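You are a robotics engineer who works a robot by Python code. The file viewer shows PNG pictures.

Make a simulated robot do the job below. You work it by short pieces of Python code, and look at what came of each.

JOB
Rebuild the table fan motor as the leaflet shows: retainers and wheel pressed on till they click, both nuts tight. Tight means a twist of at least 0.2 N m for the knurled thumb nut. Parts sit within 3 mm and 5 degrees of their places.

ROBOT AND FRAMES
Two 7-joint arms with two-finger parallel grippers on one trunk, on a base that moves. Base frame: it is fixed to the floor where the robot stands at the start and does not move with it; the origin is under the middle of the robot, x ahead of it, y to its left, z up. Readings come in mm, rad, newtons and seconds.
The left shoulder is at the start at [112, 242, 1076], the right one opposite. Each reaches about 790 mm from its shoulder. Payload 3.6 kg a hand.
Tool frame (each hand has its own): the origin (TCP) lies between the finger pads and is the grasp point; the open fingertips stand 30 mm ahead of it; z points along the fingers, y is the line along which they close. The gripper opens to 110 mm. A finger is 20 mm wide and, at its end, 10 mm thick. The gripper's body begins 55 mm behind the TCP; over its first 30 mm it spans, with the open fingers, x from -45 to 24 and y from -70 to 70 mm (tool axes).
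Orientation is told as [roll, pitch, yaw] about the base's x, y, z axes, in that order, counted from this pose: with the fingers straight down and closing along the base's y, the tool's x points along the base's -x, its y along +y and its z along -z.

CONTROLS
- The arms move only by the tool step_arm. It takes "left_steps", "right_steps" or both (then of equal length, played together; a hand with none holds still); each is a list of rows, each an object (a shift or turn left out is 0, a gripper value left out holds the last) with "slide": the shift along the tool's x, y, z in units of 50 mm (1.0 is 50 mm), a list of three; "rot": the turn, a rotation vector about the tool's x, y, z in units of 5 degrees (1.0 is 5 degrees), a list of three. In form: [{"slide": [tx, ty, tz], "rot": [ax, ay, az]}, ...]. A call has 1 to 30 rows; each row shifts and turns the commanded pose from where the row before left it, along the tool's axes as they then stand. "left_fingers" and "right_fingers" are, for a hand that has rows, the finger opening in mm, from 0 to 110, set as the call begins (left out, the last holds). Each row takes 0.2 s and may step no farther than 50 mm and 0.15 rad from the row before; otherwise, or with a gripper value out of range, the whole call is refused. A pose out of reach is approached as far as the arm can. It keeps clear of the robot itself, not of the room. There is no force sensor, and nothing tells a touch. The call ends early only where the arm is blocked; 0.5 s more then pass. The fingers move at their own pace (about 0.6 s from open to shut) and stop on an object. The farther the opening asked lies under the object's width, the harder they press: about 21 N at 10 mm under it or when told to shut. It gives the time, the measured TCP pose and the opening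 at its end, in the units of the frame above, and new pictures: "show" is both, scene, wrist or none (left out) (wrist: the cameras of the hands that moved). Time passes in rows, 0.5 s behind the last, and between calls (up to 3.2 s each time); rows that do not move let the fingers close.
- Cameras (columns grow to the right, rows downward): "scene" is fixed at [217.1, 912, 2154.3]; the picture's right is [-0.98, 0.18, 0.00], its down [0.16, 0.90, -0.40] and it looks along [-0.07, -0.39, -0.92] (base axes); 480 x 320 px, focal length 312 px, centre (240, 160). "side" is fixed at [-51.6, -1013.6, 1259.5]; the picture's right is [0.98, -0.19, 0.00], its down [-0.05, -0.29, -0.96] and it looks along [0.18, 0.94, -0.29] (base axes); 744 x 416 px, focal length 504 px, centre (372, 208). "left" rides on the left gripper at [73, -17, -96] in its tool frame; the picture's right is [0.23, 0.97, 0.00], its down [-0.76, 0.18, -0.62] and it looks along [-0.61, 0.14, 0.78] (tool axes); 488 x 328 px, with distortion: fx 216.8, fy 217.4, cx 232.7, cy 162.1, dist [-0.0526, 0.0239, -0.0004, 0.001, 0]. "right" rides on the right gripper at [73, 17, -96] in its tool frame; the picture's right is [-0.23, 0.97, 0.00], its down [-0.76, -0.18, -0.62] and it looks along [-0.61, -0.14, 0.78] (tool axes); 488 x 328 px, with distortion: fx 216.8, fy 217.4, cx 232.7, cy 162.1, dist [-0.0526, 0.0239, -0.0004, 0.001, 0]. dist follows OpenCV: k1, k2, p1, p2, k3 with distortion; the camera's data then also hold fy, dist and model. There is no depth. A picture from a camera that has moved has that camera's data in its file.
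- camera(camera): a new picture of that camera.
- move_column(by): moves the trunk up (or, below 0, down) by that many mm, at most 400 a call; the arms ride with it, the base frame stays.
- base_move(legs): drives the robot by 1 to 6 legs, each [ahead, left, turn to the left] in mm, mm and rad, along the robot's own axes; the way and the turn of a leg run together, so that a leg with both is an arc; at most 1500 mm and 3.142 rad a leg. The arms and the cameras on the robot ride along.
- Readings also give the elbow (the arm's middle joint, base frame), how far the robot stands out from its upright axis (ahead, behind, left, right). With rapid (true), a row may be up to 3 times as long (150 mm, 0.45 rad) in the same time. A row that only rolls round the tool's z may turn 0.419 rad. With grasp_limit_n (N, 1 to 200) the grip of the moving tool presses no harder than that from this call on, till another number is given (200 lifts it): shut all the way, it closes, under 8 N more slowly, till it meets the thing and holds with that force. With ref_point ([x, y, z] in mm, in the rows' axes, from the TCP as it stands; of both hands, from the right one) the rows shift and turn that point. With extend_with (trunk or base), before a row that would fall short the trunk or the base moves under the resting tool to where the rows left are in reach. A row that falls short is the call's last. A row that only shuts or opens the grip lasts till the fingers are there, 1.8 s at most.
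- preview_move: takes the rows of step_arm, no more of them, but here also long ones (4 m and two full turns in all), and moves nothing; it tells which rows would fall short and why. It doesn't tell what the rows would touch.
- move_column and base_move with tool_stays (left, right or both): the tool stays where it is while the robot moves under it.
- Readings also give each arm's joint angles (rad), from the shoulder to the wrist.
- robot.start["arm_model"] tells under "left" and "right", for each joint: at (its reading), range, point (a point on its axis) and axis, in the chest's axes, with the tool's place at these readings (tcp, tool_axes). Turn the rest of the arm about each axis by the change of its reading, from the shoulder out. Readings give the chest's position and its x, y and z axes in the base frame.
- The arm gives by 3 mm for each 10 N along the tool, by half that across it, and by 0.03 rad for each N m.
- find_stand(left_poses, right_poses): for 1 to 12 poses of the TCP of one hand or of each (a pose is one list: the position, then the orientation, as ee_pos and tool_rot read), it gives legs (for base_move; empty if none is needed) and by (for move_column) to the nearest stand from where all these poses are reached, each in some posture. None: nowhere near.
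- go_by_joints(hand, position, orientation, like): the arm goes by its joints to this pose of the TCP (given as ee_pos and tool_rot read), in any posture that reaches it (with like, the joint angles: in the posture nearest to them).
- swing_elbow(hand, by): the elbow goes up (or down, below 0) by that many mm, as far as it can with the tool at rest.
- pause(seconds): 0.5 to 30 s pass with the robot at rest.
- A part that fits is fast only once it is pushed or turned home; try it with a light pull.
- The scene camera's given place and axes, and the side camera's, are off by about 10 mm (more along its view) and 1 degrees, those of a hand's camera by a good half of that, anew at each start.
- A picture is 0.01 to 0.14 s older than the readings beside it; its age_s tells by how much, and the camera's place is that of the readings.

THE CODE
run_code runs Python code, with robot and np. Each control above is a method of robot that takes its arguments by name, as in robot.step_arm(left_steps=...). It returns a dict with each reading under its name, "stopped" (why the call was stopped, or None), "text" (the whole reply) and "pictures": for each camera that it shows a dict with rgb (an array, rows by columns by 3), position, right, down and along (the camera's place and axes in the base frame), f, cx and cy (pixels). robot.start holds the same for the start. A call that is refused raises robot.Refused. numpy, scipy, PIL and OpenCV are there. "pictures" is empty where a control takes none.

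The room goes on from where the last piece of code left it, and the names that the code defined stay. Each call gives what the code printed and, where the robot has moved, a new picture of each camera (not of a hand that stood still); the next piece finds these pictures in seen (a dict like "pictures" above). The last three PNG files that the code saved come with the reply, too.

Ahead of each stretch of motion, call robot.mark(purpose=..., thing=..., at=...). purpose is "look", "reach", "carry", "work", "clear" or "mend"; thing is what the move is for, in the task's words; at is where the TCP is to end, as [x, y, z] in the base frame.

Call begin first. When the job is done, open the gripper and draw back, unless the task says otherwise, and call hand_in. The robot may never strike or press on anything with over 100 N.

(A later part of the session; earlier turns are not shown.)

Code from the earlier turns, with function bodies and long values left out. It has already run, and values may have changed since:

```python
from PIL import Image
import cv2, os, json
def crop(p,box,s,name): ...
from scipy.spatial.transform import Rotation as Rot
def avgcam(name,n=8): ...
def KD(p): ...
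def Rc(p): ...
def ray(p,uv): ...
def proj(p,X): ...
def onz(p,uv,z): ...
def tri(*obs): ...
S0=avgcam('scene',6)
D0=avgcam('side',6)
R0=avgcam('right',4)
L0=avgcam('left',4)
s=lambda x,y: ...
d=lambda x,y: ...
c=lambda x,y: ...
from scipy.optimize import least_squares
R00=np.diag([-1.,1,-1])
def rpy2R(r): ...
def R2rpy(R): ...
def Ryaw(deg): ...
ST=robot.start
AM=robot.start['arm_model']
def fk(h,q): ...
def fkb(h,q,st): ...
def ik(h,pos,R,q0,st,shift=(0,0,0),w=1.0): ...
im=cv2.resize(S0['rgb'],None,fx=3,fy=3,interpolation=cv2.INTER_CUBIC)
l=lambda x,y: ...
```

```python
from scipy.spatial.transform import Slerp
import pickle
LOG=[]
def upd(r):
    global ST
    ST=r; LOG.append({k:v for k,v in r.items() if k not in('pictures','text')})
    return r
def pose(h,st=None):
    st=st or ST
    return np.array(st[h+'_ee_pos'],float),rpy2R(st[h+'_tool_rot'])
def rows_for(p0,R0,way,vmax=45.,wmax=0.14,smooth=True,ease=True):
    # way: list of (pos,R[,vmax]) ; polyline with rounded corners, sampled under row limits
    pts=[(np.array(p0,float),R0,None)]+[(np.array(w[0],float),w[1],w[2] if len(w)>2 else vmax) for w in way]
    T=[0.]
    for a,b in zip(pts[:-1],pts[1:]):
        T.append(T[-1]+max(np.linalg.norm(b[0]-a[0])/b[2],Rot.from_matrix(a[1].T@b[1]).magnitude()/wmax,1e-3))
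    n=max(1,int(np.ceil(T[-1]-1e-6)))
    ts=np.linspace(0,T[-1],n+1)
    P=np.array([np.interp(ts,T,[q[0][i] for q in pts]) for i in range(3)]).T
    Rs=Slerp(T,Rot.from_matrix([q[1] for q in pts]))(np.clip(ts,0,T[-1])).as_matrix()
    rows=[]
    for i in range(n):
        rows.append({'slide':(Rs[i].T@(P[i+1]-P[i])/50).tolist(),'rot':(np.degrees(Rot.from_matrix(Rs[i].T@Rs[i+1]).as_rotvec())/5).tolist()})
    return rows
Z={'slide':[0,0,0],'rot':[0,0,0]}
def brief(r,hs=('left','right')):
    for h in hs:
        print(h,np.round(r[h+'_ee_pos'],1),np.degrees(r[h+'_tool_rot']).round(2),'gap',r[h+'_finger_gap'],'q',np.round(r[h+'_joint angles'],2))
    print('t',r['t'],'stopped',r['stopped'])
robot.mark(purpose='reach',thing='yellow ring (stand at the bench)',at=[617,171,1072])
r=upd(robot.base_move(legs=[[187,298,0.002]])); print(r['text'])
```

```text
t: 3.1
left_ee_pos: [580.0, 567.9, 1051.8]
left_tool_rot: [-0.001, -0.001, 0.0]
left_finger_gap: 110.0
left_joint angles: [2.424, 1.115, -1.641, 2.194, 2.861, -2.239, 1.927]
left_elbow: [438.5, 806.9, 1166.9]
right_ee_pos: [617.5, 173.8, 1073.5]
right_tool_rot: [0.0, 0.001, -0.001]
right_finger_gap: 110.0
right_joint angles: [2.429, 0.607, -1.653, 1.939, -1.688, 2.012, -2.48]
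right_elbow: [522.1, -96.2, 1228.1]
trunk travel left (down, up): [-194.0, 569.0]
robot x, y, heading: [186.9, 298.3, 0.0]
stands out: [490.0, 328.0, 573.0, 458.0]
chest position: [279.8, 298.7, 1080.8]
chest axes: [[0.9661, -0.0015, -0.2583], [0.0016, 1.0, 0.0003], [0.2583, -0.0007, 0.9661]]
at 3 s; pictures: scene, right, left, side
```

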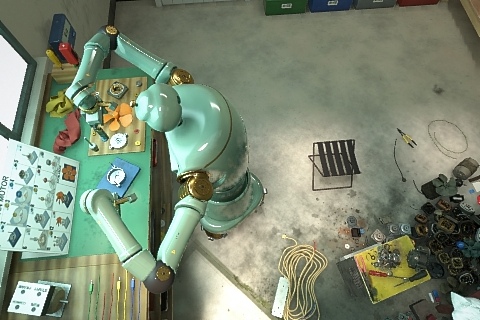

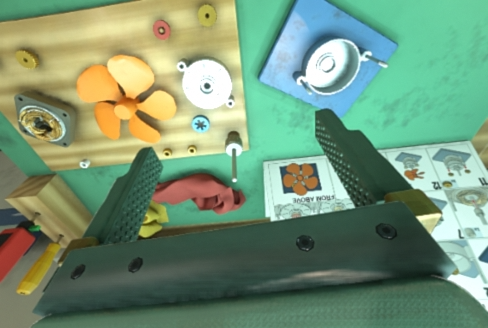

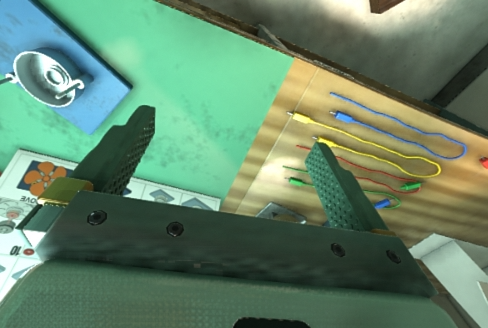

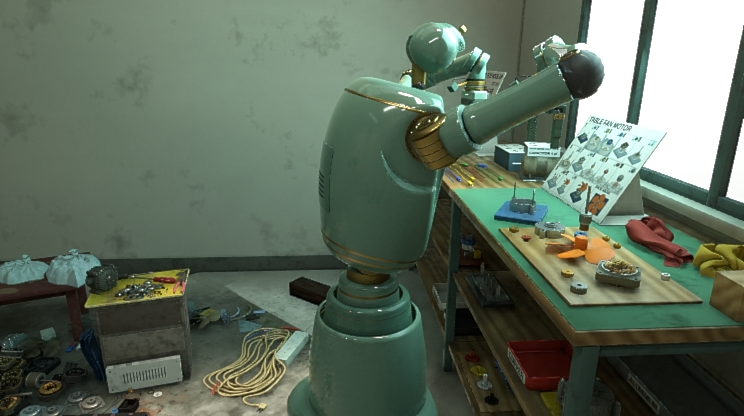

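```python
R1=avgcam('right',4); L1=avgcam('left',4); S1=avgcam('scene',3)
R1['st']=ST; L1['st']=ST; R0['st']=robot.start; L0['st']=robot.start
def cam_in_tool(p,h,st):
    t,R=pose(h,st); return R.T@(p['position']-t), Rc(p)@R
for p,h in[(R0,'right'),(R1,'right'),(L0,'left'),(L1,'left')]:
    a,b=cam_in_tool(p,h,p['st']); print(h,a.round(2),b.round(4).tolist())
CT={'left':cam_in_tool(L1,'left',ST),'right':cam_in_tool(R1,'right',ST)}
def vcam(h,t,R,base=None):
    p=dict(base or (L1 if h=='left' else R1)); a,b=CT[h]; M=b@R.T
    p.update(position=t+R@a,right=M[0],down=M[1],along=M[2]); return p
br=np.array([845,198,798.]);bl=np.array([888,615,798.]);tr=np.array([997,185,1060.]);tl=tr+bl-br
cen=(tl+br)/2; nrm=np.cross(tr-br,bl-br); nrm/=np.linalg.norm(nrm); print(cen,nrm)
def lookpose(h,campos,target,px,up=(0,0,1)):
    # camera at campos; target falls on pixel px; picture's down points to 'up'
    a,b=CT[h]; K,D=KD(L1)
    v=np.array([(px[0]-K[0,2])/K[0,0],(px[1]-K[1,2])/K[1,1],1]);v/=np.linalg.norm(v)
    dd=np.array(target,float)-campos; dd/=np.linalg.norm(dd)
    M=Rot.align_vectors([dd,np.array(up,float)],[v,[0,1,0]],weights=[1e4,1])[0].as_matrix()
    R=M@b; return campos-R@a,R
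def drawleaf(p,im):
    for i in range(6):
        X=np.linspace(br+(bl-br)*i/5,br+(bl-br)*i/5+(tr-br)*.9,10); cv2.polylines(im,[proj(p,X).astype(np.int32)],False,(255,0,0),1)
    for j in (0.03,.3,.6,.9):
        X=np.linspace(br+(tr-br)*j,bl+(tr-br)*j,10); cv2.polylines(im,[proj(p,X).astype(np.int32)],False,(255,0,0),1)
    return im
ims=[]
for dist,dz,px in [(240,0,(232,110)),(230,50,(232,105)),(200,60,(232,110)),(260,70,(232,95))]:
    t,R=lookpose('left',cen+nrm*dist+[0,20,dz],cen-0.04*(tr-br),px,up=(tr-br)/300)
    q,e=ik('left',t,R,np.array(ST['left_joint angles']),ST)
    print(t.round(),np.degrees(R2rpy(R)).round(),e,q.round(2),'tip clr',(t+30*R[:,2]-cen)@nrm)
    ims.append(drawleaf(vcam('left',t,R),L1['rgb'].copy()))
Image.fromarray(np.vstack([np.hstack(ims[:2]),np.hstack(ims[2:])])).save('a.png')
crop(R1,(0,0,400,230),4,'b.png')
```

```text
right [ 73.28  16.17 -97.73] [[-0.2269, 0.9739, -0.0006], [-0.7613, -0.1778, -0.6236], [-0.6074, -0.141, 0.7818]]
right [ 71.61  16.83 -96.63] [[-0.2284, 0.9736, -0.0016], [-0.7618, -0.1798, -0.6224], [-0.6062, -0.1409, 0.7827]]
left [ 72.34 -16.65 -95.86] [[0.2254, 0.9743, -0.0005], [-0.7626, 0.1762, -0.6224], [-0.6063, 0.1407, 0.7827]]
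left [ 72.01 -15.79 -94.96] [[0.228, 0.9737, 0.0005], [-0.7629, 0.1789, -0.6213], [-0.605, 0.1413, 0.7836]]
[942.5 400.  929. ] [-0.85965323  0.0886453   0.50312855]
[ 847.  420. 1009.] [  5. -32. -23.] 0.010323716682363327 [ 2.01  0.54 -1.54  1.55  1.77 -1.55  1.14] tip clr 97.41490671812531
[ 849.  420. 1039.] [  3. -24. -23.] 0.011136361338844087 [ 2.07  0.45 -1.51  1.36  2.02 -1.74  1.08] tip clr 112.87838003716855
[ 870.  417. 1025.] [  2. -20. -23.] 0.014777854365588209 [ 2.06  0.36 -1.54  1.15  2.09 -1.75  0.96] tip clr 89.44405862509831
[ 824.  424. 1075.] [  4. -25. -22.] 0.009630081718168272 [ 2.12  0.49 -1.46  1.45  2.09 -1.85  1.18] tip clr 152.657471362924
at 3 s; pictures: a.png, b.png
```

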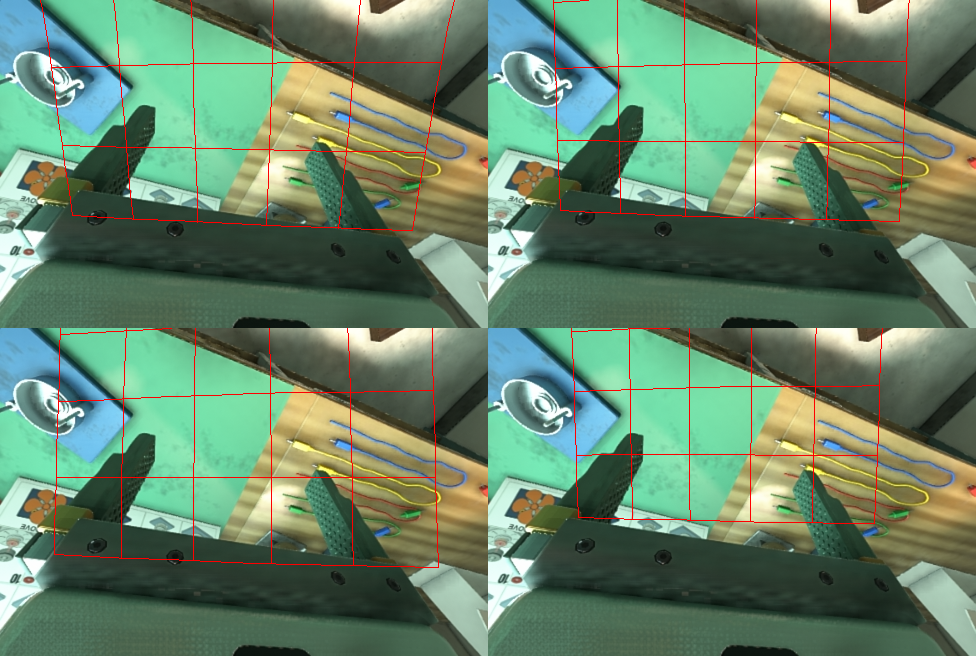

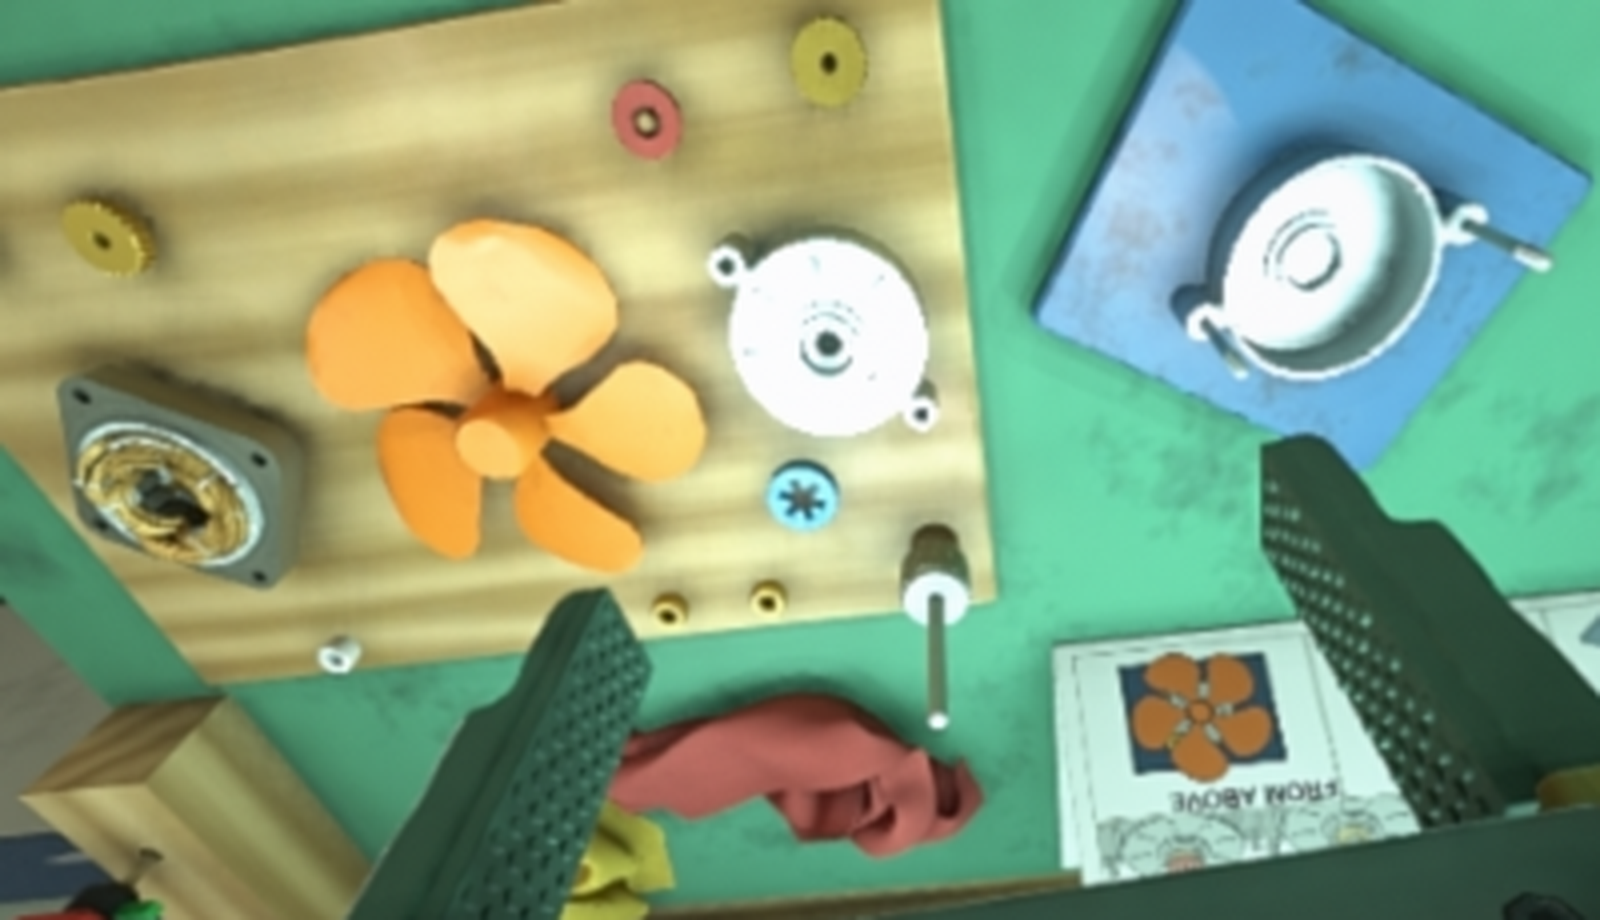

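```python
t,R=lookpose('left',cen+nrm*215+[0,20,70],cen-0.04*(tr-br),(218,88),up=(tr-br)/300)
print(t,np.degrees(R2rpy(R)),(t+30*R[:,2]-cen)@nrm)
p0,Rp=pose('left')
rows=rows_for(p0,Rp,[(t,R)],vmax=40,wmax=0.1)
pv=robot.preview_move(left_steps=rows); print(pv['text'])
robot.mark(purpose='look',thing='leaflet',at=t.round().tolist())
r=upd(robot.step_arm(left_steps=rows)); brief(r)
L2=avgcam('left',8); L2['st']=ST
def rectleaf(p,s=3):
    W,H=420,305
    u,v=np.meshgrid(np.arange(-20*s,(W+20)*s)/s/W,np.arange(-10*s,(H+10)*s)/s/H)
    X=tl+u[...,None]*(tr-tl)+v[...,None]*(bl-tl)
    m=proj(p,X.reshape(-1,3)).reshape(*u.shape,2).astype(np.float32)
    return cv2.remap(p['rgb'],m[...,0],m[...,1],cv2.INTER_LANCZOS4)
Image.fromarray(rectleaf(L2,4)).save('a.png')
```

```text
[ 863.16362695  426.14451329 1050.99267161] [  4.98463252 -23.83301246 -20.02316349] 107.47217438623309
every row is in reach
left [ 863.2  425.9 1050.5] [  5.04 -23.78 -19.94] gap 110.0 q [ 1.99  0.39 -1.33  1.26  1.96 -1.93  1.15]
right [ 617.6  173.8 1073.3] [ 0.    0.06 -0.06] gap 110.0 q [ 2.43  0.61 -1.65  1.94 -1.69  2.01 -2.48]
t 5.8 stopped None
at 6 s; pictures: scene, left, side, a.png
```

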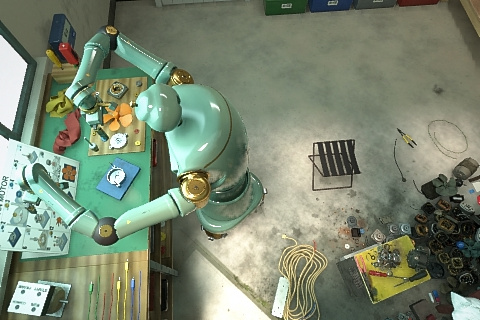

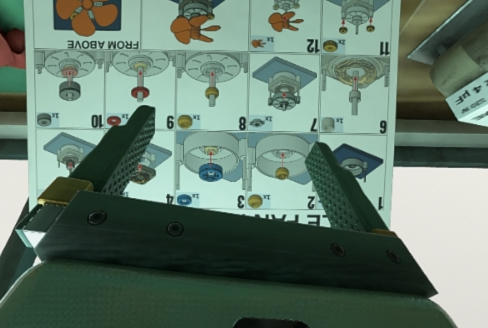

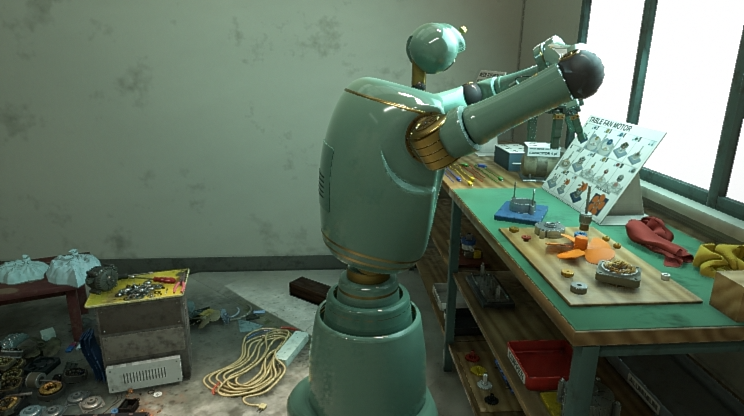

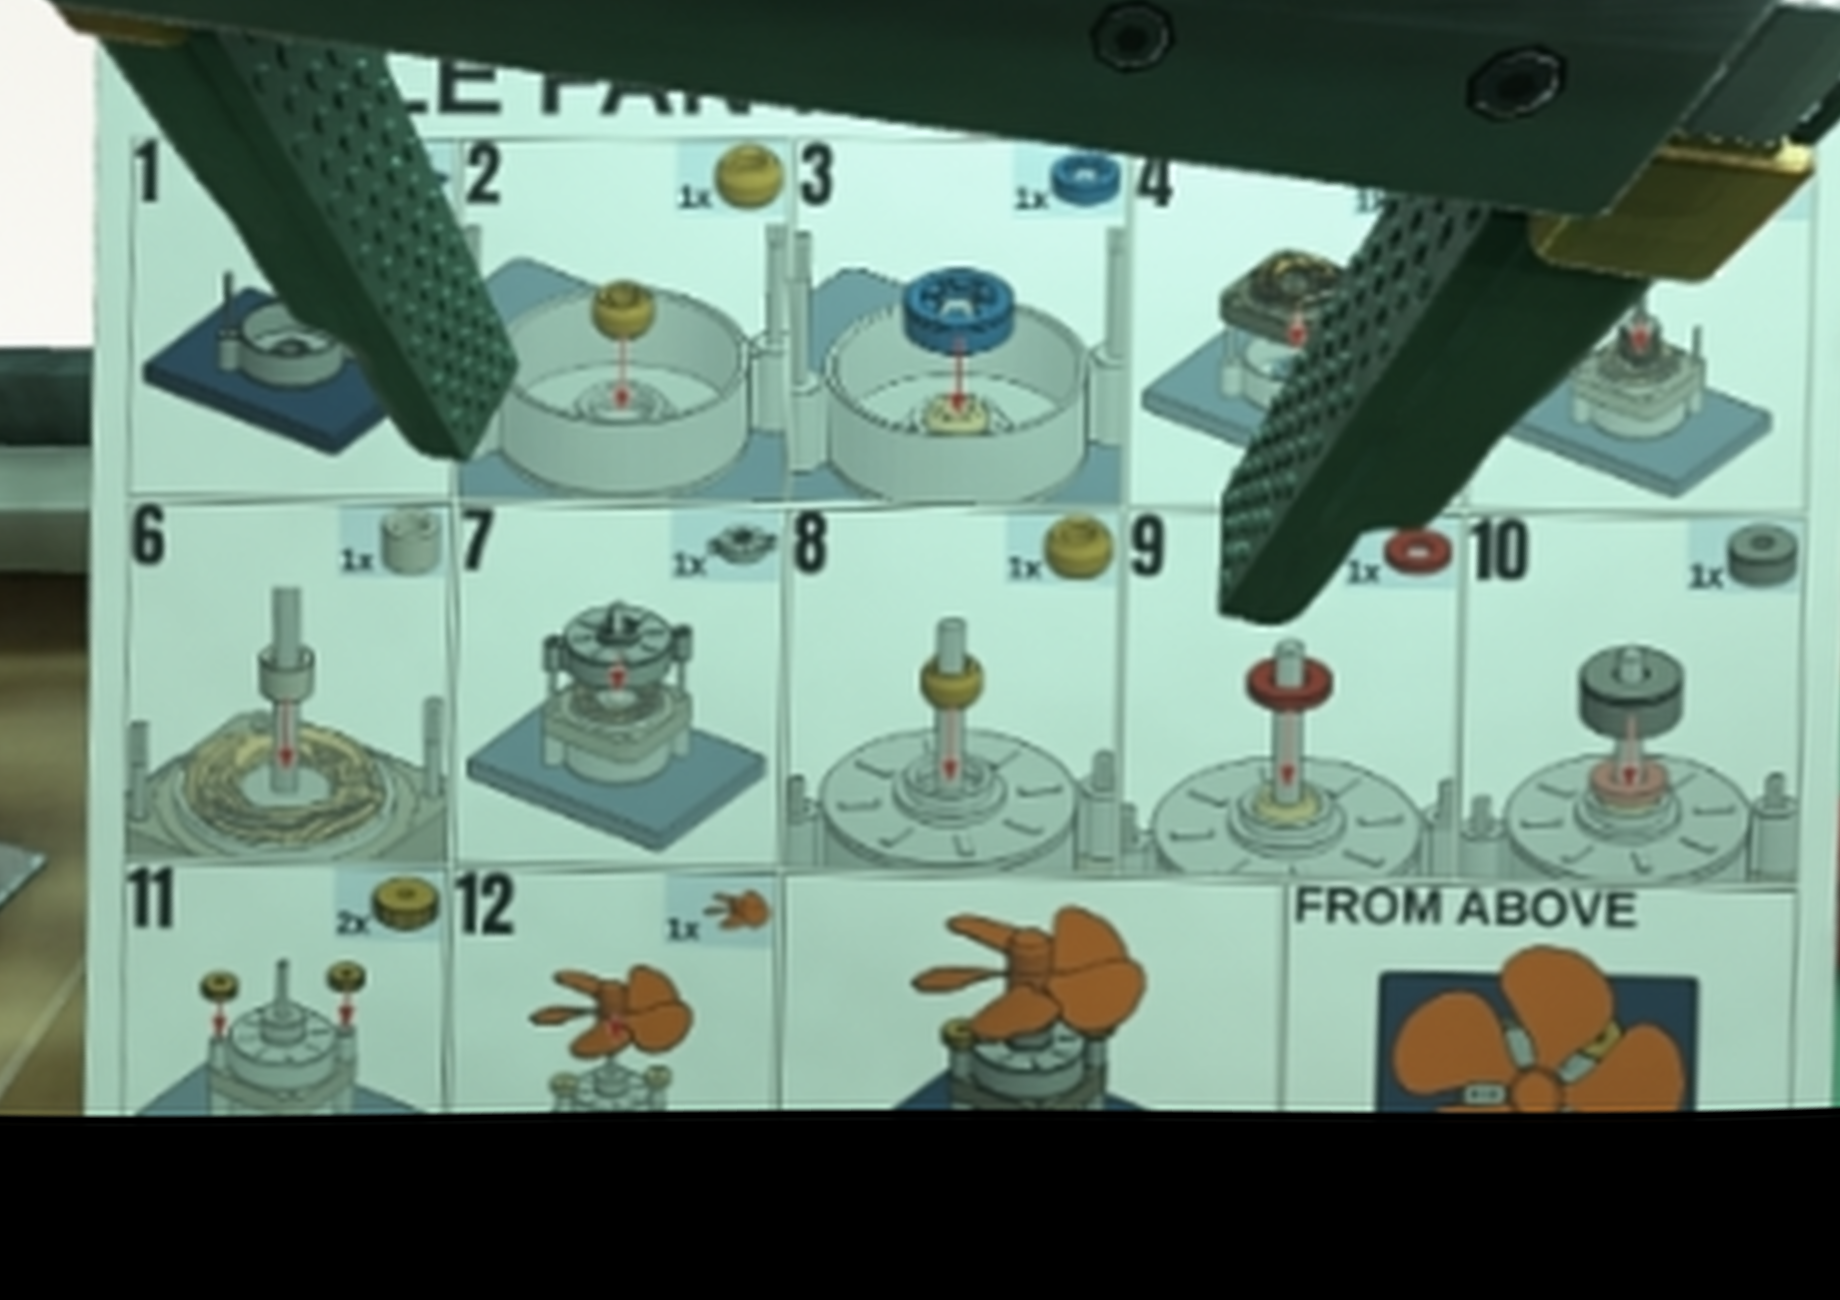

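```python
# occlusion mask of the left camera (open fingers)
maskL=np.zeros((328,488),np.uint8)
cv2.fillPoly(maskL,[np.array([(0,300),(15,230),(40,195),(60,175),(105,125),(135,103),(158,105),(158,140),(128,192),(325,222),(302,160),(315,138),(335,140),(385,215),(405,230),(440,295),(488,320),(488,328),(0,328)])],1)
AX=np.array([655,314.])
roi=np.array([[AX[0]+a,AX[1]+b,z] for z in (825,860,900,940,980) for a,b in[(0,0),(45,0),(-45,0),(0,50),(0,-50)]])
gp=np.array([[x,y,z] for x in(-10,10) for y in(-68,68) for z in(30,-30)]+[[x,y,z] for x in(-45,24) for y in(-70,70) for z in(-55,-85)]+[[95,-17,-90],[0,0,-190],[50,0,-200],[-50,0,-200],[0,50,-200],[0,-50,-200]])
res=[]
rng=np.random.default_rng(0)
for it in range(40000):
    az=np.radians(rng.uniform(70,90)); dd=rng.uniform(200,290); zc=rng.uniform(935,975)
    cp=np.r_[AX+dd*np.array([np.cos(az),np.sin(az)]),zc]
    rpy=np.radians([rng.uniform(-80,10),rng.uniform(-60,40),rng.uniform(-110,60)])
    R=rpy2R(rpy); t=cp-R@CT['left'][0]
    G=t+gp@R.T
    clr=np.linalg.norm(G[:,:2]-AX,axis=1).min()
    if clr<160 or G[:,2].min()<835 or ((G-cen)@nrm).min()<50: continue
    p=vcam('left',t,R)
    if (((roi-cp)@p['along'])<50).any(): continue
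    uv=proj(p,roi)
    ok=(uv[:,0]>4)&(uv[:,0]<484)&(uv[:,1]>4)&(uv[:,1]<324)
    if not ok.all() or maskL[uv[:,1].astype(int),uv[:,0].astype(int)].any(): continue
    c0=np.r_[AX,900]; ex=np.array([np.sin(az),-np.cos(az),0])
    mx=np.linalg.norm(proj(p,c0+ex)-proj(p,c0)); mz=np.linalg.norm(proj(p,c0+[0,0,1])-proj(p,c0))
    res.append((mx*mz,mx,mz,clr,t,rpy,cp))
res.sort(key=lambda a:-a[0]); print(len(res))
for a in res[:12]:
    q,e=ik('left',a[4],rpy2R(a[5]),np.array(ST['left_joint angles']),ST)
    print(np.round(a[1:4],2),a[4].round(),np.degrees(a[5]).round(),a[6].round(),round(e,1),q.round(1),fkb('left',q,ST)[2][3].round())
```

```text
0
at 6 s; pictures: none, as the robot has not moved
```

```python
roi=np.array([[AX[0]+a,AX[1]+b,z] for z in (830,860,900) for a,b in[(0,0),(40,0),(-40,0),(0,47),(0,-47)]]+[[AX[0]+a,AX[1],z] for z in (930,975) for a in(-15,15)])
res=[]
for it in range(150000):
    az=np.radians(rng.uniform(65,95)); dd=rng.uniform(200,320); zc=rng.uniform(915,975)
    cp=np.r_[AX+dd*np.array([np.cos(az),np.sin(az)]),zc]
    rpy=np.radians([rng.uniform(-100,10),rng.uniform(-80,60),rng.uniform(-130,60)])
    R=rpy2R(rpy); t=cp-R@CT['left'][0]
    G=t+gp@R.T
    clr=np.linalg.norm(G[:,:2]-AX,axis=1).min()
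    if clr<140 or G[:,2].min()<835 or ((G-cen)@nrm).min()<50: continue
    p=vcam('left',t,R)
    if (((roi-cp)@p['along'])<80).any(): continue
    uv=proj(p,roi)
    ok=(uv[:,0]>4)&(uv[:,0]<484)&(uv[:,1]>4)&(uv[:,1]<324)
    if not ok.all() or maskL[uv[:,1].astype(int),uv[:,0].astype(int)].any(): continue
    c0=np.r_[AX,900]; ex=np.array([np.sin(az),-np.cos(az),0])
    mx=np.linalg.norm(proj(p,c0+ex)-proj(p,c0)); mz=np.linalg.norm(proj(p,c0+[0,0,1])-proj(p,c0))
    res.append((mx*mz,mx,mz,clr,t,rpy,cp))
res.sort(key=lambda a:-a[0]); print(len(res))
for a in res[:16]:
    q,e=ik('left',a[4],rpy2R(a[5]),np.array(ST['left_joint angles']),ST)
    print(np.round(a[1:4],2),a[4].round(),np.degrees(a[5]).round(),a[6].round(),proj(vcam('left',a[4],rpy2R(a[5])),np.r_[AX,900]).round(),round(e,1),q.round(1),fkb('left',q,ST)[2][3].round())
```

```text
1153
[  1.17   0.92 140.55] [739. 509. 933.] [-16. -37. -46.] [668. 601. 967.] [71. 92.] 0.0 [ 1.4  1.  -1.   1.8  2.2 -1.5  0.2] [ 476.  792. 1010.]
[  1.19   0.91 151.01] [731. 522. 952.] [  4. -47. -60.] [652. 612. 963.] [ 58. 100.] 0.0 [ 1.5  1.2 -1.1  2.   1.9 -1.1  0.1] [ 433.  822. 1037.]
[  1.16   0.93 141.6 ] [784. 483. 922.] [-12. -52. -66.] [740. 595. 925.] [75. 91.] 0.0 [ 1.2  0.7 -0.6  1.5  2.2 -1.7 -0.2] [508. 730. 937.]
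[  1.06   0.96 146.25] [781. 488. 906.] [-47. -10. -39.] [752. 586. 969.] [105.  53.] 0.0 [ 1.5  0.5 -1.1  1.   2.8 -2.2  0.6] [ 571.  681. 1007.]
[  1.14   0.89 143.01] [797. 474. 940.] [-10. -41. -71.] [760. 586. 965.] [74. 97.] 0.0 [ 1.4  0.7 -0.8  1.4  2.3 -1.8 -0.1] [542. 715. 980.]
[  1.1    0.89 153.03] [782. 500. 921.] [-26. -33. -52.] [736. 604. 958.] [77. 86.] 0.0 [ 1.4  0.7 -0.9  1.4  2.4 -1.9  0.1] [532. 731. 986.]
[  1.04   0.93 140.28] [783. 481. 908.] [-41. -17. -47.] [756. 584. 965.] [100.  74.] 0.0 [ 1.5  0.5 -1.   1.   2.7 -2.2  0.4] [ 570.  681. 1004.]
[  0.94   1.01 140.1 ] [623. 521. 973.] [-54. -77. -75.] [667. 618. 918.] [378.  91.] 110.3 [ 0.8  0.7 -0.3  1.9  2.9 -2.  -0.3] [449. 728. 873.]
[  1.09   0.87 158.81] [738. 529. 931.] [-18. -38. -45.] [667. 621. 961.] [73. 92.] 0.0 [ 1.4  1.1 -1.   1.8  2.2 -1.4  0.2] [ 463.  801. 1011.]
[  1.1    0.85 172.89] [738. 545. 933.] [-21. -36. -40.] [664. 633. 967.] [67. 82.] 0.0 [ 1.4  1.1 -1.   1.8  2.3 -1.4  0.2] [ 457.  806. 1018.]
[  1.09   0.85 157.37] [782. 505. 945.] [-20. -38. -56.] [732. 610. 974.] [81. 76.] 0.0 [ 1.4  0.8 -0.8  1.5  2.4 -1.8  0.1] [523. 743. 989.]
[  1.09   0.85 159.98] [803. 491. 954.] [ -6. -44. -74.] [764. 603. 974.] [72. 90.] 0.0 [ 1.4  0.7 -0.7  1.4  2.3 -1.8 -0.1] [537. 722. 980.]
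[  1.09   0.85 164.51] [765. 520. 952.] [  1. -46. -68.] [705. 623. 966.] [ 66. 102.] 0.0 [ 1.3  1.  -0.8  1.8  2.1 -1.5 -0.1] [476. 785. 989.]
[  1.08   0.85 169.3 ] [799. 506. 930.] [ -9. -44. -69.] [756. 616. 948.] [ 66. 103.] 0.0 [ 1.3  0.7 -0.7  1.4  2.3 -1.8 -0.2] [523. 733. 968.]
[  0.89   1.02 141.78] [ 634.  520. 1004.] [-80. -66. -50.] [666. 624. 951.] [384.  92.] 125.1 [ 0.8  0.6 -0.2  1.9  2.9 -2.   0.1] [466. 701. 863.]
[  0.99   0.91 149.26] [769. 500. 906.] [-46. -11. -39.] [738. 598. 968.] [108.  67.] 0.0 [ 1.5  0.6 -1.1  1.1  2.8 -2.2  0.5] [ 558.  703. 1003.]
at 6 s; pictures: none, as the robot has not moved
```

```python
from PIL import ImageDraw
def zoom(p,box,s,name=None,grid=10,pts=None,gain=None):
    x0,y0,x1,y1=[int(v) for v in box]
    a=p['rgb'] if isinstance(p,dict) else p
    M=np.array([[s,0,-x0*s],[0,s,-y0*s]],float)   # out = (uv - box0)*s exactly
    o=cv2.warpAffine(a,M,((x1-x0)*s,(y1-y0)*s),flags=cv2.INTER_CUBIC)
    if gain: o=(255*(o/255.)**gain).astype(np.uint8)
    im=Image.fromarray(o); dr=ImageDraw.Draw(im)
    if grid:
        for x in range(-(-x0//grid)*grid,x1,grid):
            dr.line([((x-x0)*s,0),((x-x0)*s,6)],fill=(255,0,255)); dr.text(((x-x0)*s+2,6),str(x),fill=(255,0,255))
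        for y in range(-(-y0//grid)*grid,y1,grid):
            dr.line([(0,(y-y0)*s),(6,(y-y0)*s)],fill=(255,0,255)); dr.text((8,(y-y0)*s-5),str(y),fill=(255,0,255))
    if pts is not None:
        for u,v in np.reshape(pts,(-1,2)):
            X,Y=(u-x0)*s,(v-y0)*s; dr.ellipse([X-1.2,Y-1.2,X+1.2,Y+1.2],fill=(255,0,0))
    if name: im.save(name)
    return im
def sheet(ims,name,cols=None):
    cols=cols or len(ims); w=max(i.width for i in ims);h=max(i.height for i in ims)
    o=Image.new('RGB',(w*cols,h*(-(-len(ims)//cols))))
    for k,i in enumerate(ims): o.paste(i,(w*(k%cols),h*(k//cols)))
    o.save(name)
zoom(R0,(170,70,440,210),6,'a.png'); zoom(R1,(0,0,260,190),6,'b.png'); 
sheet([zoom(R1,(250,0,410,130),5),zoom(L1,(0,10,160,140),5),zoom(L0,(130,110,290,240),5),zoom(R0,(360,70,488,200),5)],'c.png',2)
```

```text
at 6 s; pictures: a.png, b.png, c.png
```

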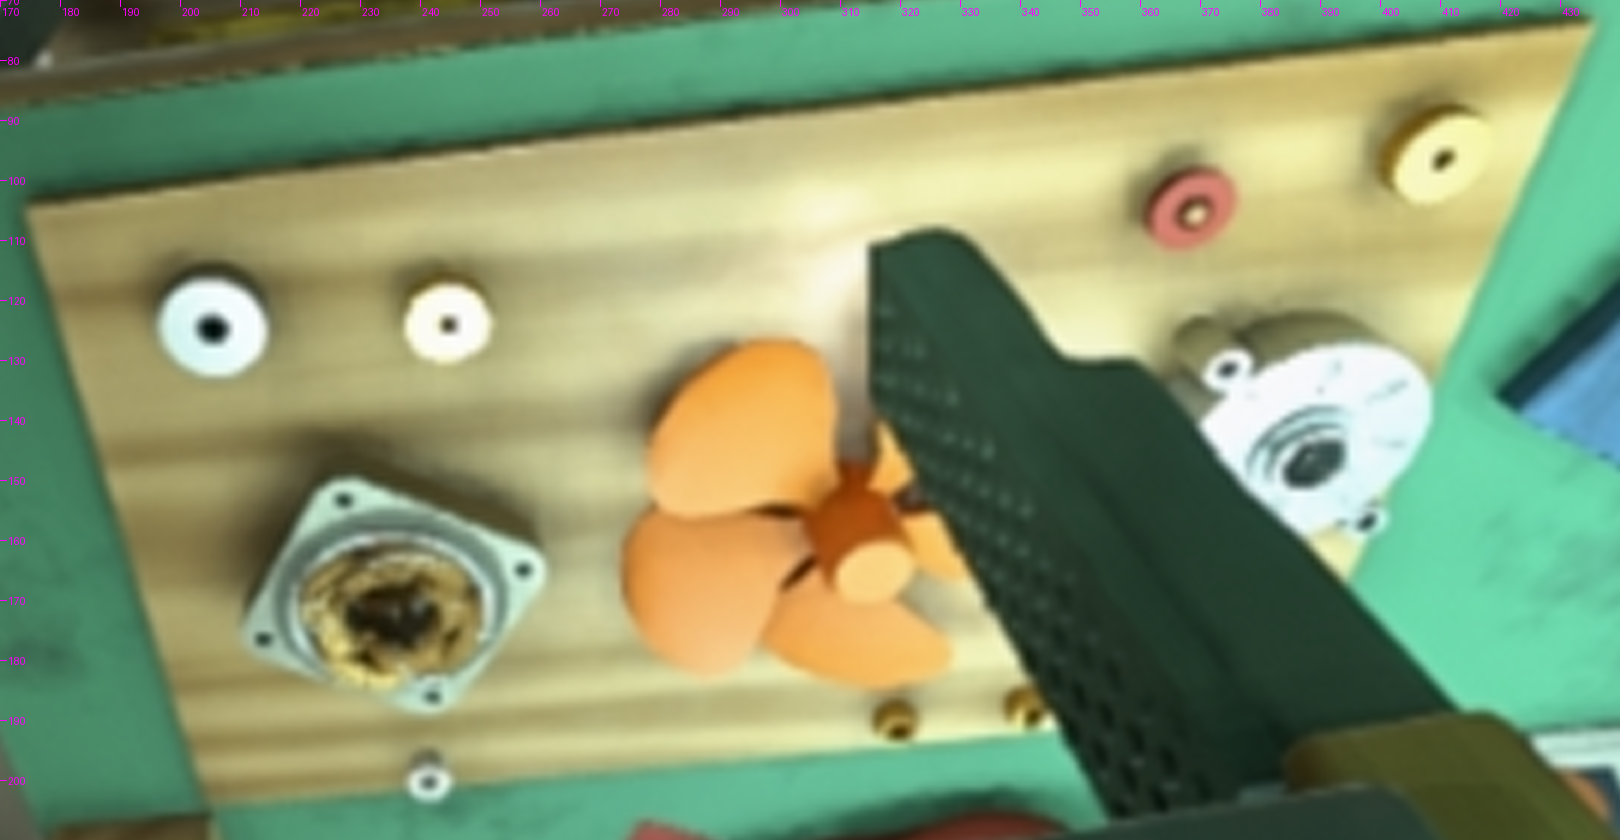

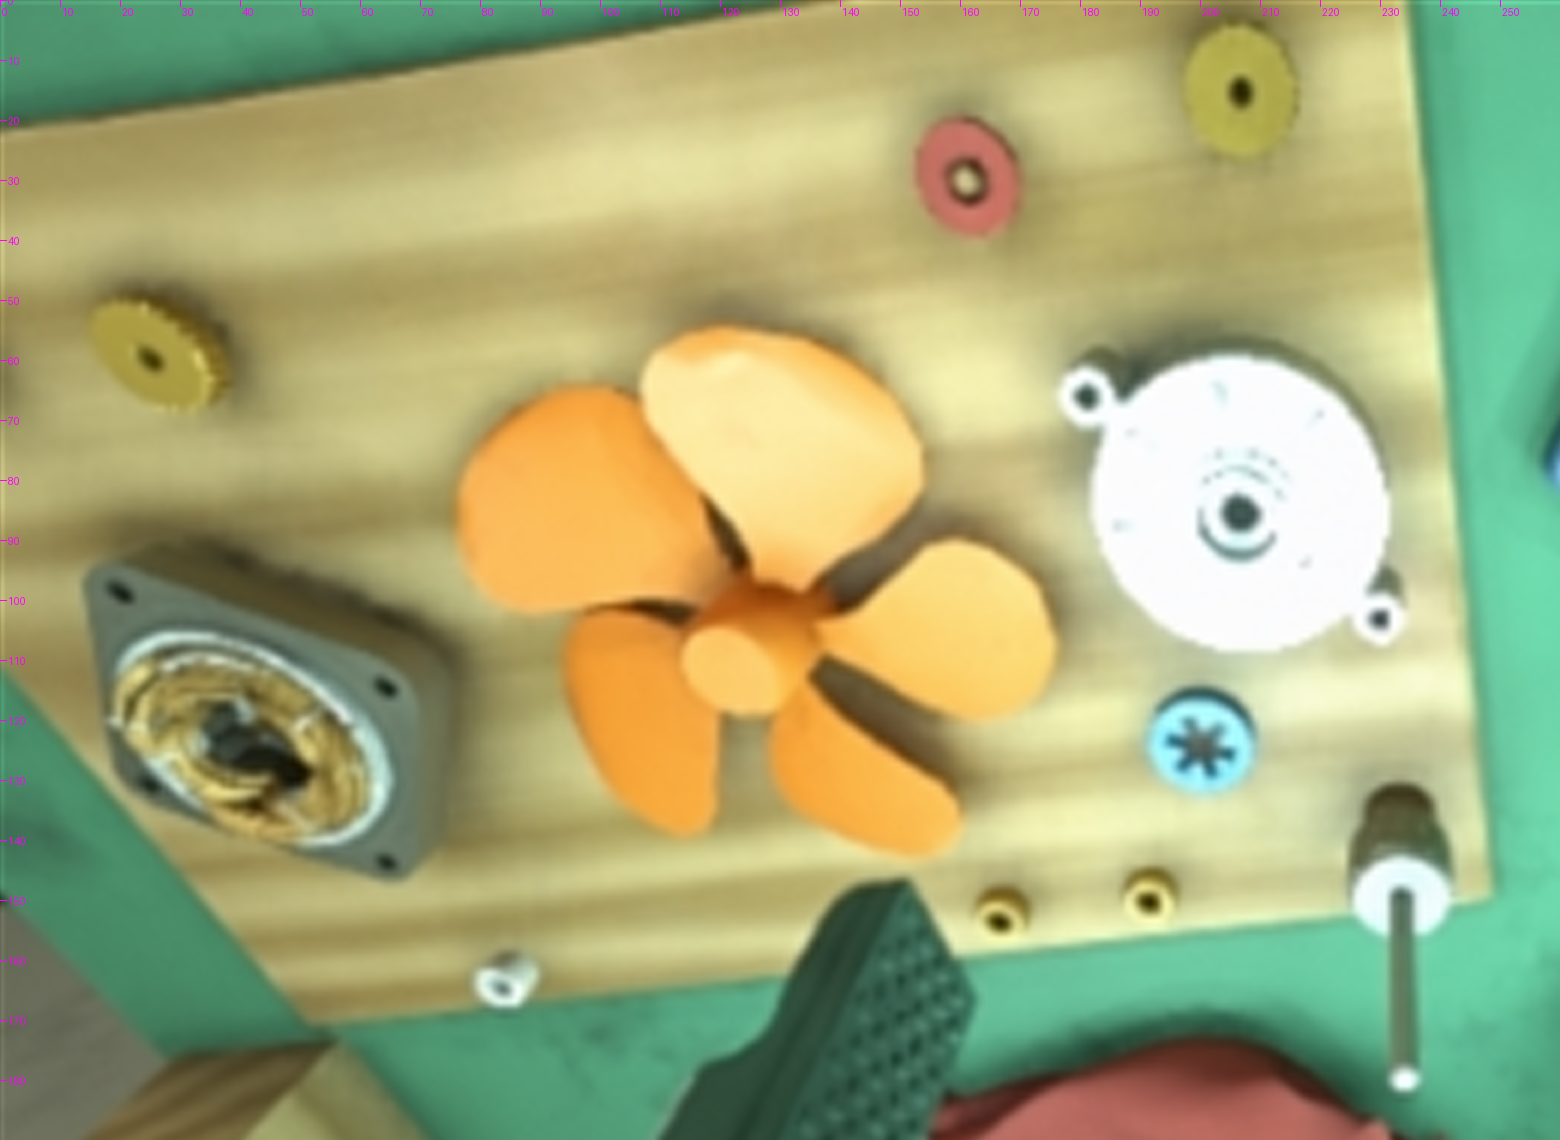

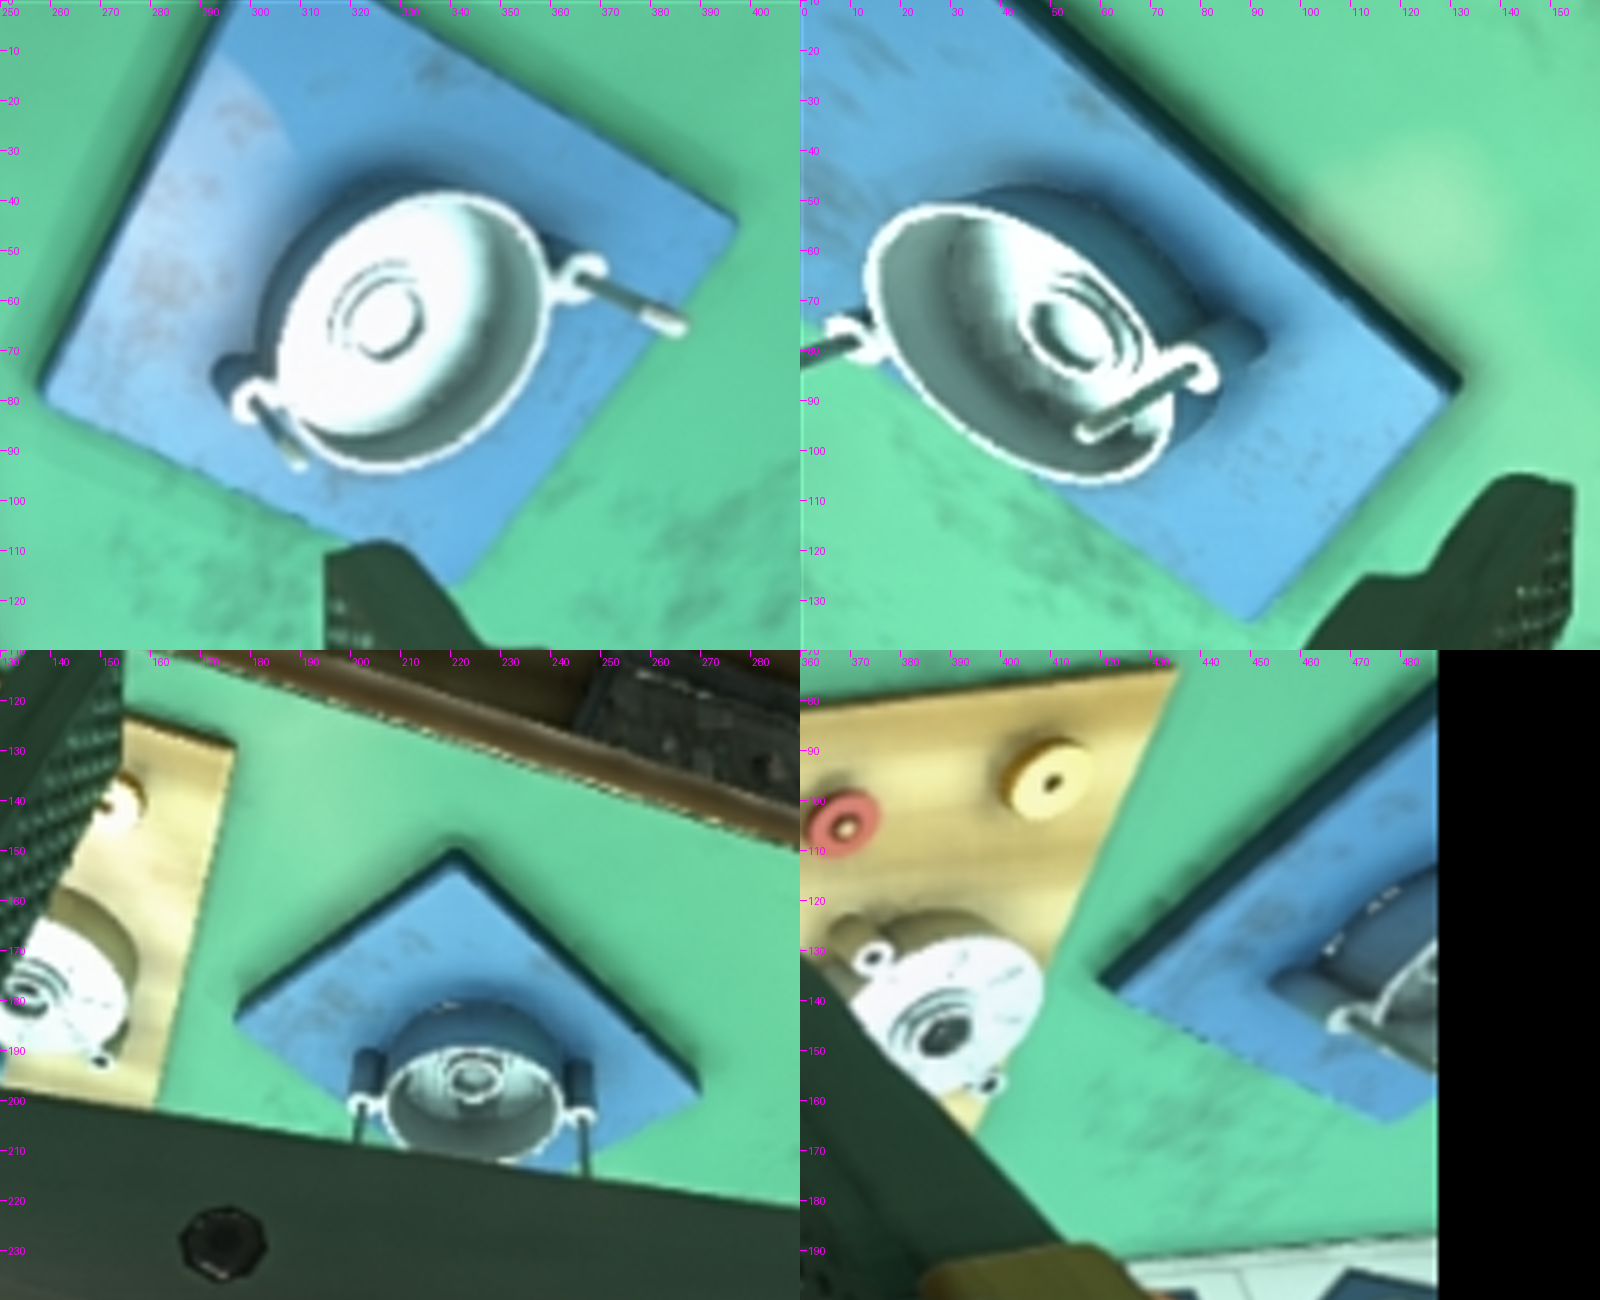

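```python
NOM={'right':np.array([73,17,-96.]),'left':np.array([73,-17,-96.])}
def _nomR(h):
    ms=[cam_in_tool(p,h,p['st'])[1] for p in ([R0,R1] if h=='right' else [L0,L1,L2])]
    return Rot.from_matrix(ms).mean().as_matrix()
NOMR={h:_nomR(h) for h in NOM}
V={}; OBS=[]
def addview(name,p,h):
    t,R=pose(h,p['st'])
    R2=NOMR[h].T@Rc(p); R2=R2.T   # tool rotation from the camera reading
    R2=Rc(p).T@NOMR[h]
    Rm=Rot.from_matrix([R,R2]).mean().as_matrix()
    t2=p['position']-Rm@NOM[h]
    V[name]=dict(p=p,h=h,t=(t+t2)/2,R=Rm,d=np.zeros(6))
    return (t2-t).round(2),(Rot.from_matrix(R2@R.T).as_rotvec()*1000).round(1)
for n,p,h in[('R0',R0,'right'),('R1',R1,'right'),('L0',L0,'left'),('L1',L1,'left'),('L2',L2,'left')]: print(n,addview(n,p,h))
def ob(view,box0,s,off=(0,0),sig=0.4,**pts):
    for k,(x,y) in pts.items():
        OBS[:]=[o for o in OBS if not(o[0]==view and o[1]==k)]
        OBS.append((view,k,np.array([box0[0]+(x-off[0])/s,box0[1]+(y-off[1])/s]),sig))
ob('R0',(170,70),6,grey=(213,328),nut1=(448,325),nut2=(1443,160),redpeg=(1196,214),stA=(343,500),stB=(524,570),stC=(432,696),stD=(263,638),white=(428,781),bushB=(898,729),hub=(874,571),ear1=(1228,369),ear2=(1368,521))
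ob('R0',(170,70),6,sig=0.7,tnr=(25,208),tnl=(1594,19),tfr=(207,806))
ob('R1',(0,0),6,nut1=(150,359),nut2=(1241,92),redpeg=(966,182),stA=(120,592),stB=(386,686),stC=(386,863),stD=(151,783),white=(502,988),bushB=(1000,921),bushA=(1149,902),hub=(731,671),ear1=(1087,397),ear2=(1380,619),blue=(1201,746),rtop=(1404,1079))
ob('R1',(0,0),6,sig=0.7,tfl=(1491,896),tfr=(314,1024))
ob('R1',(250,0),5,sig=0.6,P1=(40,397),P3=(737,225),sRt=(298,464),sRb=(255,399),sLt=(677,327),sLb=(583,278),boss=(388,322))
ob('L1',(0,10),5,off=(800,0),sig=0.6,sLt=(1087,433),sLb=(1193,369),sRb=(853,341),boss=(1073,329),P3=(1456,397),P4=(1250,622))
ob('L0',(130,110),5,off=(0,650),sig=0.6,P1=(234,1018),P2=(455,864),P3=(701,1096),sRb=(361,1105),sLb=(582,1116),boss=(477,1084),ear2=(101,1060),tnl=(236,746))
ob('R0',(360,70),5,off=(800,650),sig=0.6,P1=(1099,986),sRb=(1346,1021),P4=(1389,1124))
MNT={'right':np.zeros(6),'left':np.zeros(6)}
def mk(h,t,R,m=None,base=None):
    m=MNT[h] if m is None else m
    M=Rot.from_rotvec(m[3:]).as_matrix()@NOMR[h]@R.T
    p=dict(base or R1); p.update(position=t+R@(NOM[h]+m[:3]),right=M[0],down=M[1],along=M[2]); return p
def vpose(n,d=None):
    v=V[n]; d=v['d'] if d is None else d
    return v['t']+d[:3],Rot.from_rotvec(d[3:]).as_matrix()@v['R']
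def C(n): 
    t,R=vpose(n); return mk(V[n]['h'],t,R,base=V[n]['p'])
Kh,Dh=KD(R1)
def pj(Y):
    x=Y[...,0]/Y[...,2];y=Y[...,1]/Y[...,2];r2=x*x+y*y;k1,k2,p1,p2,_=Dh;f=1+k1*r2+k2*r2*r2
    return np.stack([Kh[0,0]*(x*f+2*p1*x*y+p2*(r2+2*x*x))+Kh[0,2],Kh[1,1]*(y*f+p1*(r2+2*y*y)+2*p2*x*y)+Kh[1,2]],-1)
PT={}; EXTRA=[]
def BA(verbose=True,st=0.5,sr=0.0012):
    cnt={}
    for o in OBS: cnt[o[1]]=cnt.get(o[1],0)+1
    names=[k for k in cnt if cnt[k]>=2]; O=[o for o in OBS if o[1] in names]
    vs=sorted({o[0] for o in O})
    X0=np.array([PT[k] if k in PT else tri(*[(C(o[0]),o[2]) for o in O if o[1]==k])[0] for k in names])
    vi=np.array([vs.index(o[0]) for o in O]);pi=np.array([names.index(o[1]) for o in O]);uv=np.array([o[2] for o in O]);sg=np.array([o[3] for o in O])
    sc=np.array([1,1,1,1e-3,1e-3,1e-3])
    hr=np.array([0 if V[n]['h']=='right' else 1 for n in vs]); T0=np.array([V[n]['t'] for n in vs]);RR0=np.array([V[n]['R'] for n in vs])
    NO=np.array([NOM['right'],NOM['left']]);NR=np.array([NOMR['right'],NOMR['left']])
    def un(x): return x[:12].reshape(2,6)*sc,x[12:12+6*len(vs)].reshape(-1,6)*sc,x[12+6*len(vs):].reshape(-1,3)
    def f(x):
        m,d,X=un(x)
        R=Rot.from_rotvec(d[:,3:]).as_matrix()@RR0
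        M=(Rot.from_rotvec(m[:,3:]).as_matrix()@NR)[hr]@R.transpose(0,2,1)
        c=T0+d[:,:3]+np.einsum('nij,nj->ni',R,(NO+m[:,:3])[hr])
        e=(pj(np.einsum('nij,nj->ni',M[vi],X[pi]-c[vi]))-uv)/sg[:,None]
        ex=[np.ravel(g(dict(zip(names,X)),{'right':m[0],'left':m[1]})) for g in EXTRA]
        return np.concatenate([e.ravel(),(m/[4,4,4,.008,.008,.008]).ravel(),(d/[st,st,st,sr,sr,sr]).ravel()]+ex)
    x0=np.r_[MNT['right']/sc,MNT['left']/sc,np.ravel([V[n]['d']/sc for n in vs]),X0.ravel()]
    so=least_squares(f,x0,loss='soft_l1',f_scale=2.)
    m,d,X=un(so.x); MNT['right'],MNT['left']=m
    for n,di in zip(vs,d): V[n]['d']=di
    PT.update(dict(zip(names,X)))
    cov=np.sqrt(np.diag(np.linalg.pinv(so.jac.T@so.jac)))
    e=so.fun[:2*len(O)].reshape(-1,2)*sg[:,None]
    print('rms px',np.sqrt((e**2).mean()).round(2),'big',[(o[0],o[1],ei.round(1).tolist()) for o,ei in zip(O,e) if np.abs(ei).max()>2.2*o[3]])
    print('mount R',(m[0]/sc).round(1),cov[:6].round(1),' L',(m[1]/sc).round(1),cov[6:12].round(1))
    if verbose:
        sx=cov[12+6*len(vs):].reshape(-1,3)
        for k,xx,ss in zip(names,X,sx):
            if verbose is True or k in verbose: print(k,xx.round(1),ss.round(1),cnt[k])
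BA()
```

```text
R0 (array([-0.24, -0.83,  1.76]), array([-0.7, -0.6,  0.8]))
R1 (array([ 1.35, -0.17,  0.6 ]), array([ 0.7,  0.6, -0.8]))
L0 (array([ 0.7 ,  0.35, -0.12]), array([ 0.6, -0.5, -0.8]))
L1 (array([ 0.95,  1.24, -1.07]), array([-0.6,  0.6,  1.7]))
L2 (array([0.83, 0.69, 0.19]), array([ 0.4, -0.1, -0.8]))
rms px 0.27 big []
mount R [  0.9   1.3   1.8   2.   -2.2 -10.3] [3.1 3.3 3.2 6.6 3.7 2.9]  L [-0.9 -1.3 -1.8 -0.1 -0.   4.6] [3.1 3.3 3.2 5.8 6.2 4.1]
nut1 [ 546.6 -126.1  823.3] [3.6 3.5 3.8] 2
nut2 [560.6 155.7 823.3] [3.4 3.5 3.4] 2
redpeg [561.6  89.  823.7] [3.4 3.5 3.4] 2
stA [ 592.2 -169.8  836.3] [3.6 3.5 4. ] 2
stB [ 633.1 -118.9  837. ] [3.6 3.5 3.9] 2
stC [ 683.4 -160.6  837. ] [3.7 3.6 4.2] 2
stD [ 642.8 -211.2  835.5] [3.7 3.6 4.2] 2
white [ 744.7 -174.4  821.2] [3.9 3.7 4.5] 2
bushB [760.6   8.1 821.3] [3.7 3.6 4. ] 2
hub [648.1 -10.8 852.5] [3.5 3.5 3.7] 2
ear1 [611.2 101.  832.8] [3.4 3.5 3.5] 2
ear2 [684.2 157.1 833.1] [3.5 3.5 3.6] 3
tnl [535.8 198.  806.3] [3.6 3.4 3.8] 2
tfr [ 750.4 -269.2  808.6] [4.4 4.3 5.2] 2
P1 [665.5 208.2 810. ] [3.6 3.5 3.8] 3
P3 [662.3 420.2 814.7] [3.5 3.4 3.5] 3
sRb [668.8 267.9 847.5] [3.4 3.5 3.4] 4
sLt [656.1 359.5 894. ] [3.3 3.3 3.3] 2
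sLb [655.5 359.7 846.8] [3.4 3.4 3.4] 3
boss [661.5 314.1 828.1] [3.4 3.5 3.5] 3
P4 [762.9 343.6 818.6] [3.6 3.6 3.7] 2
at 6 s; pictures: none, as the robot has not moved
```

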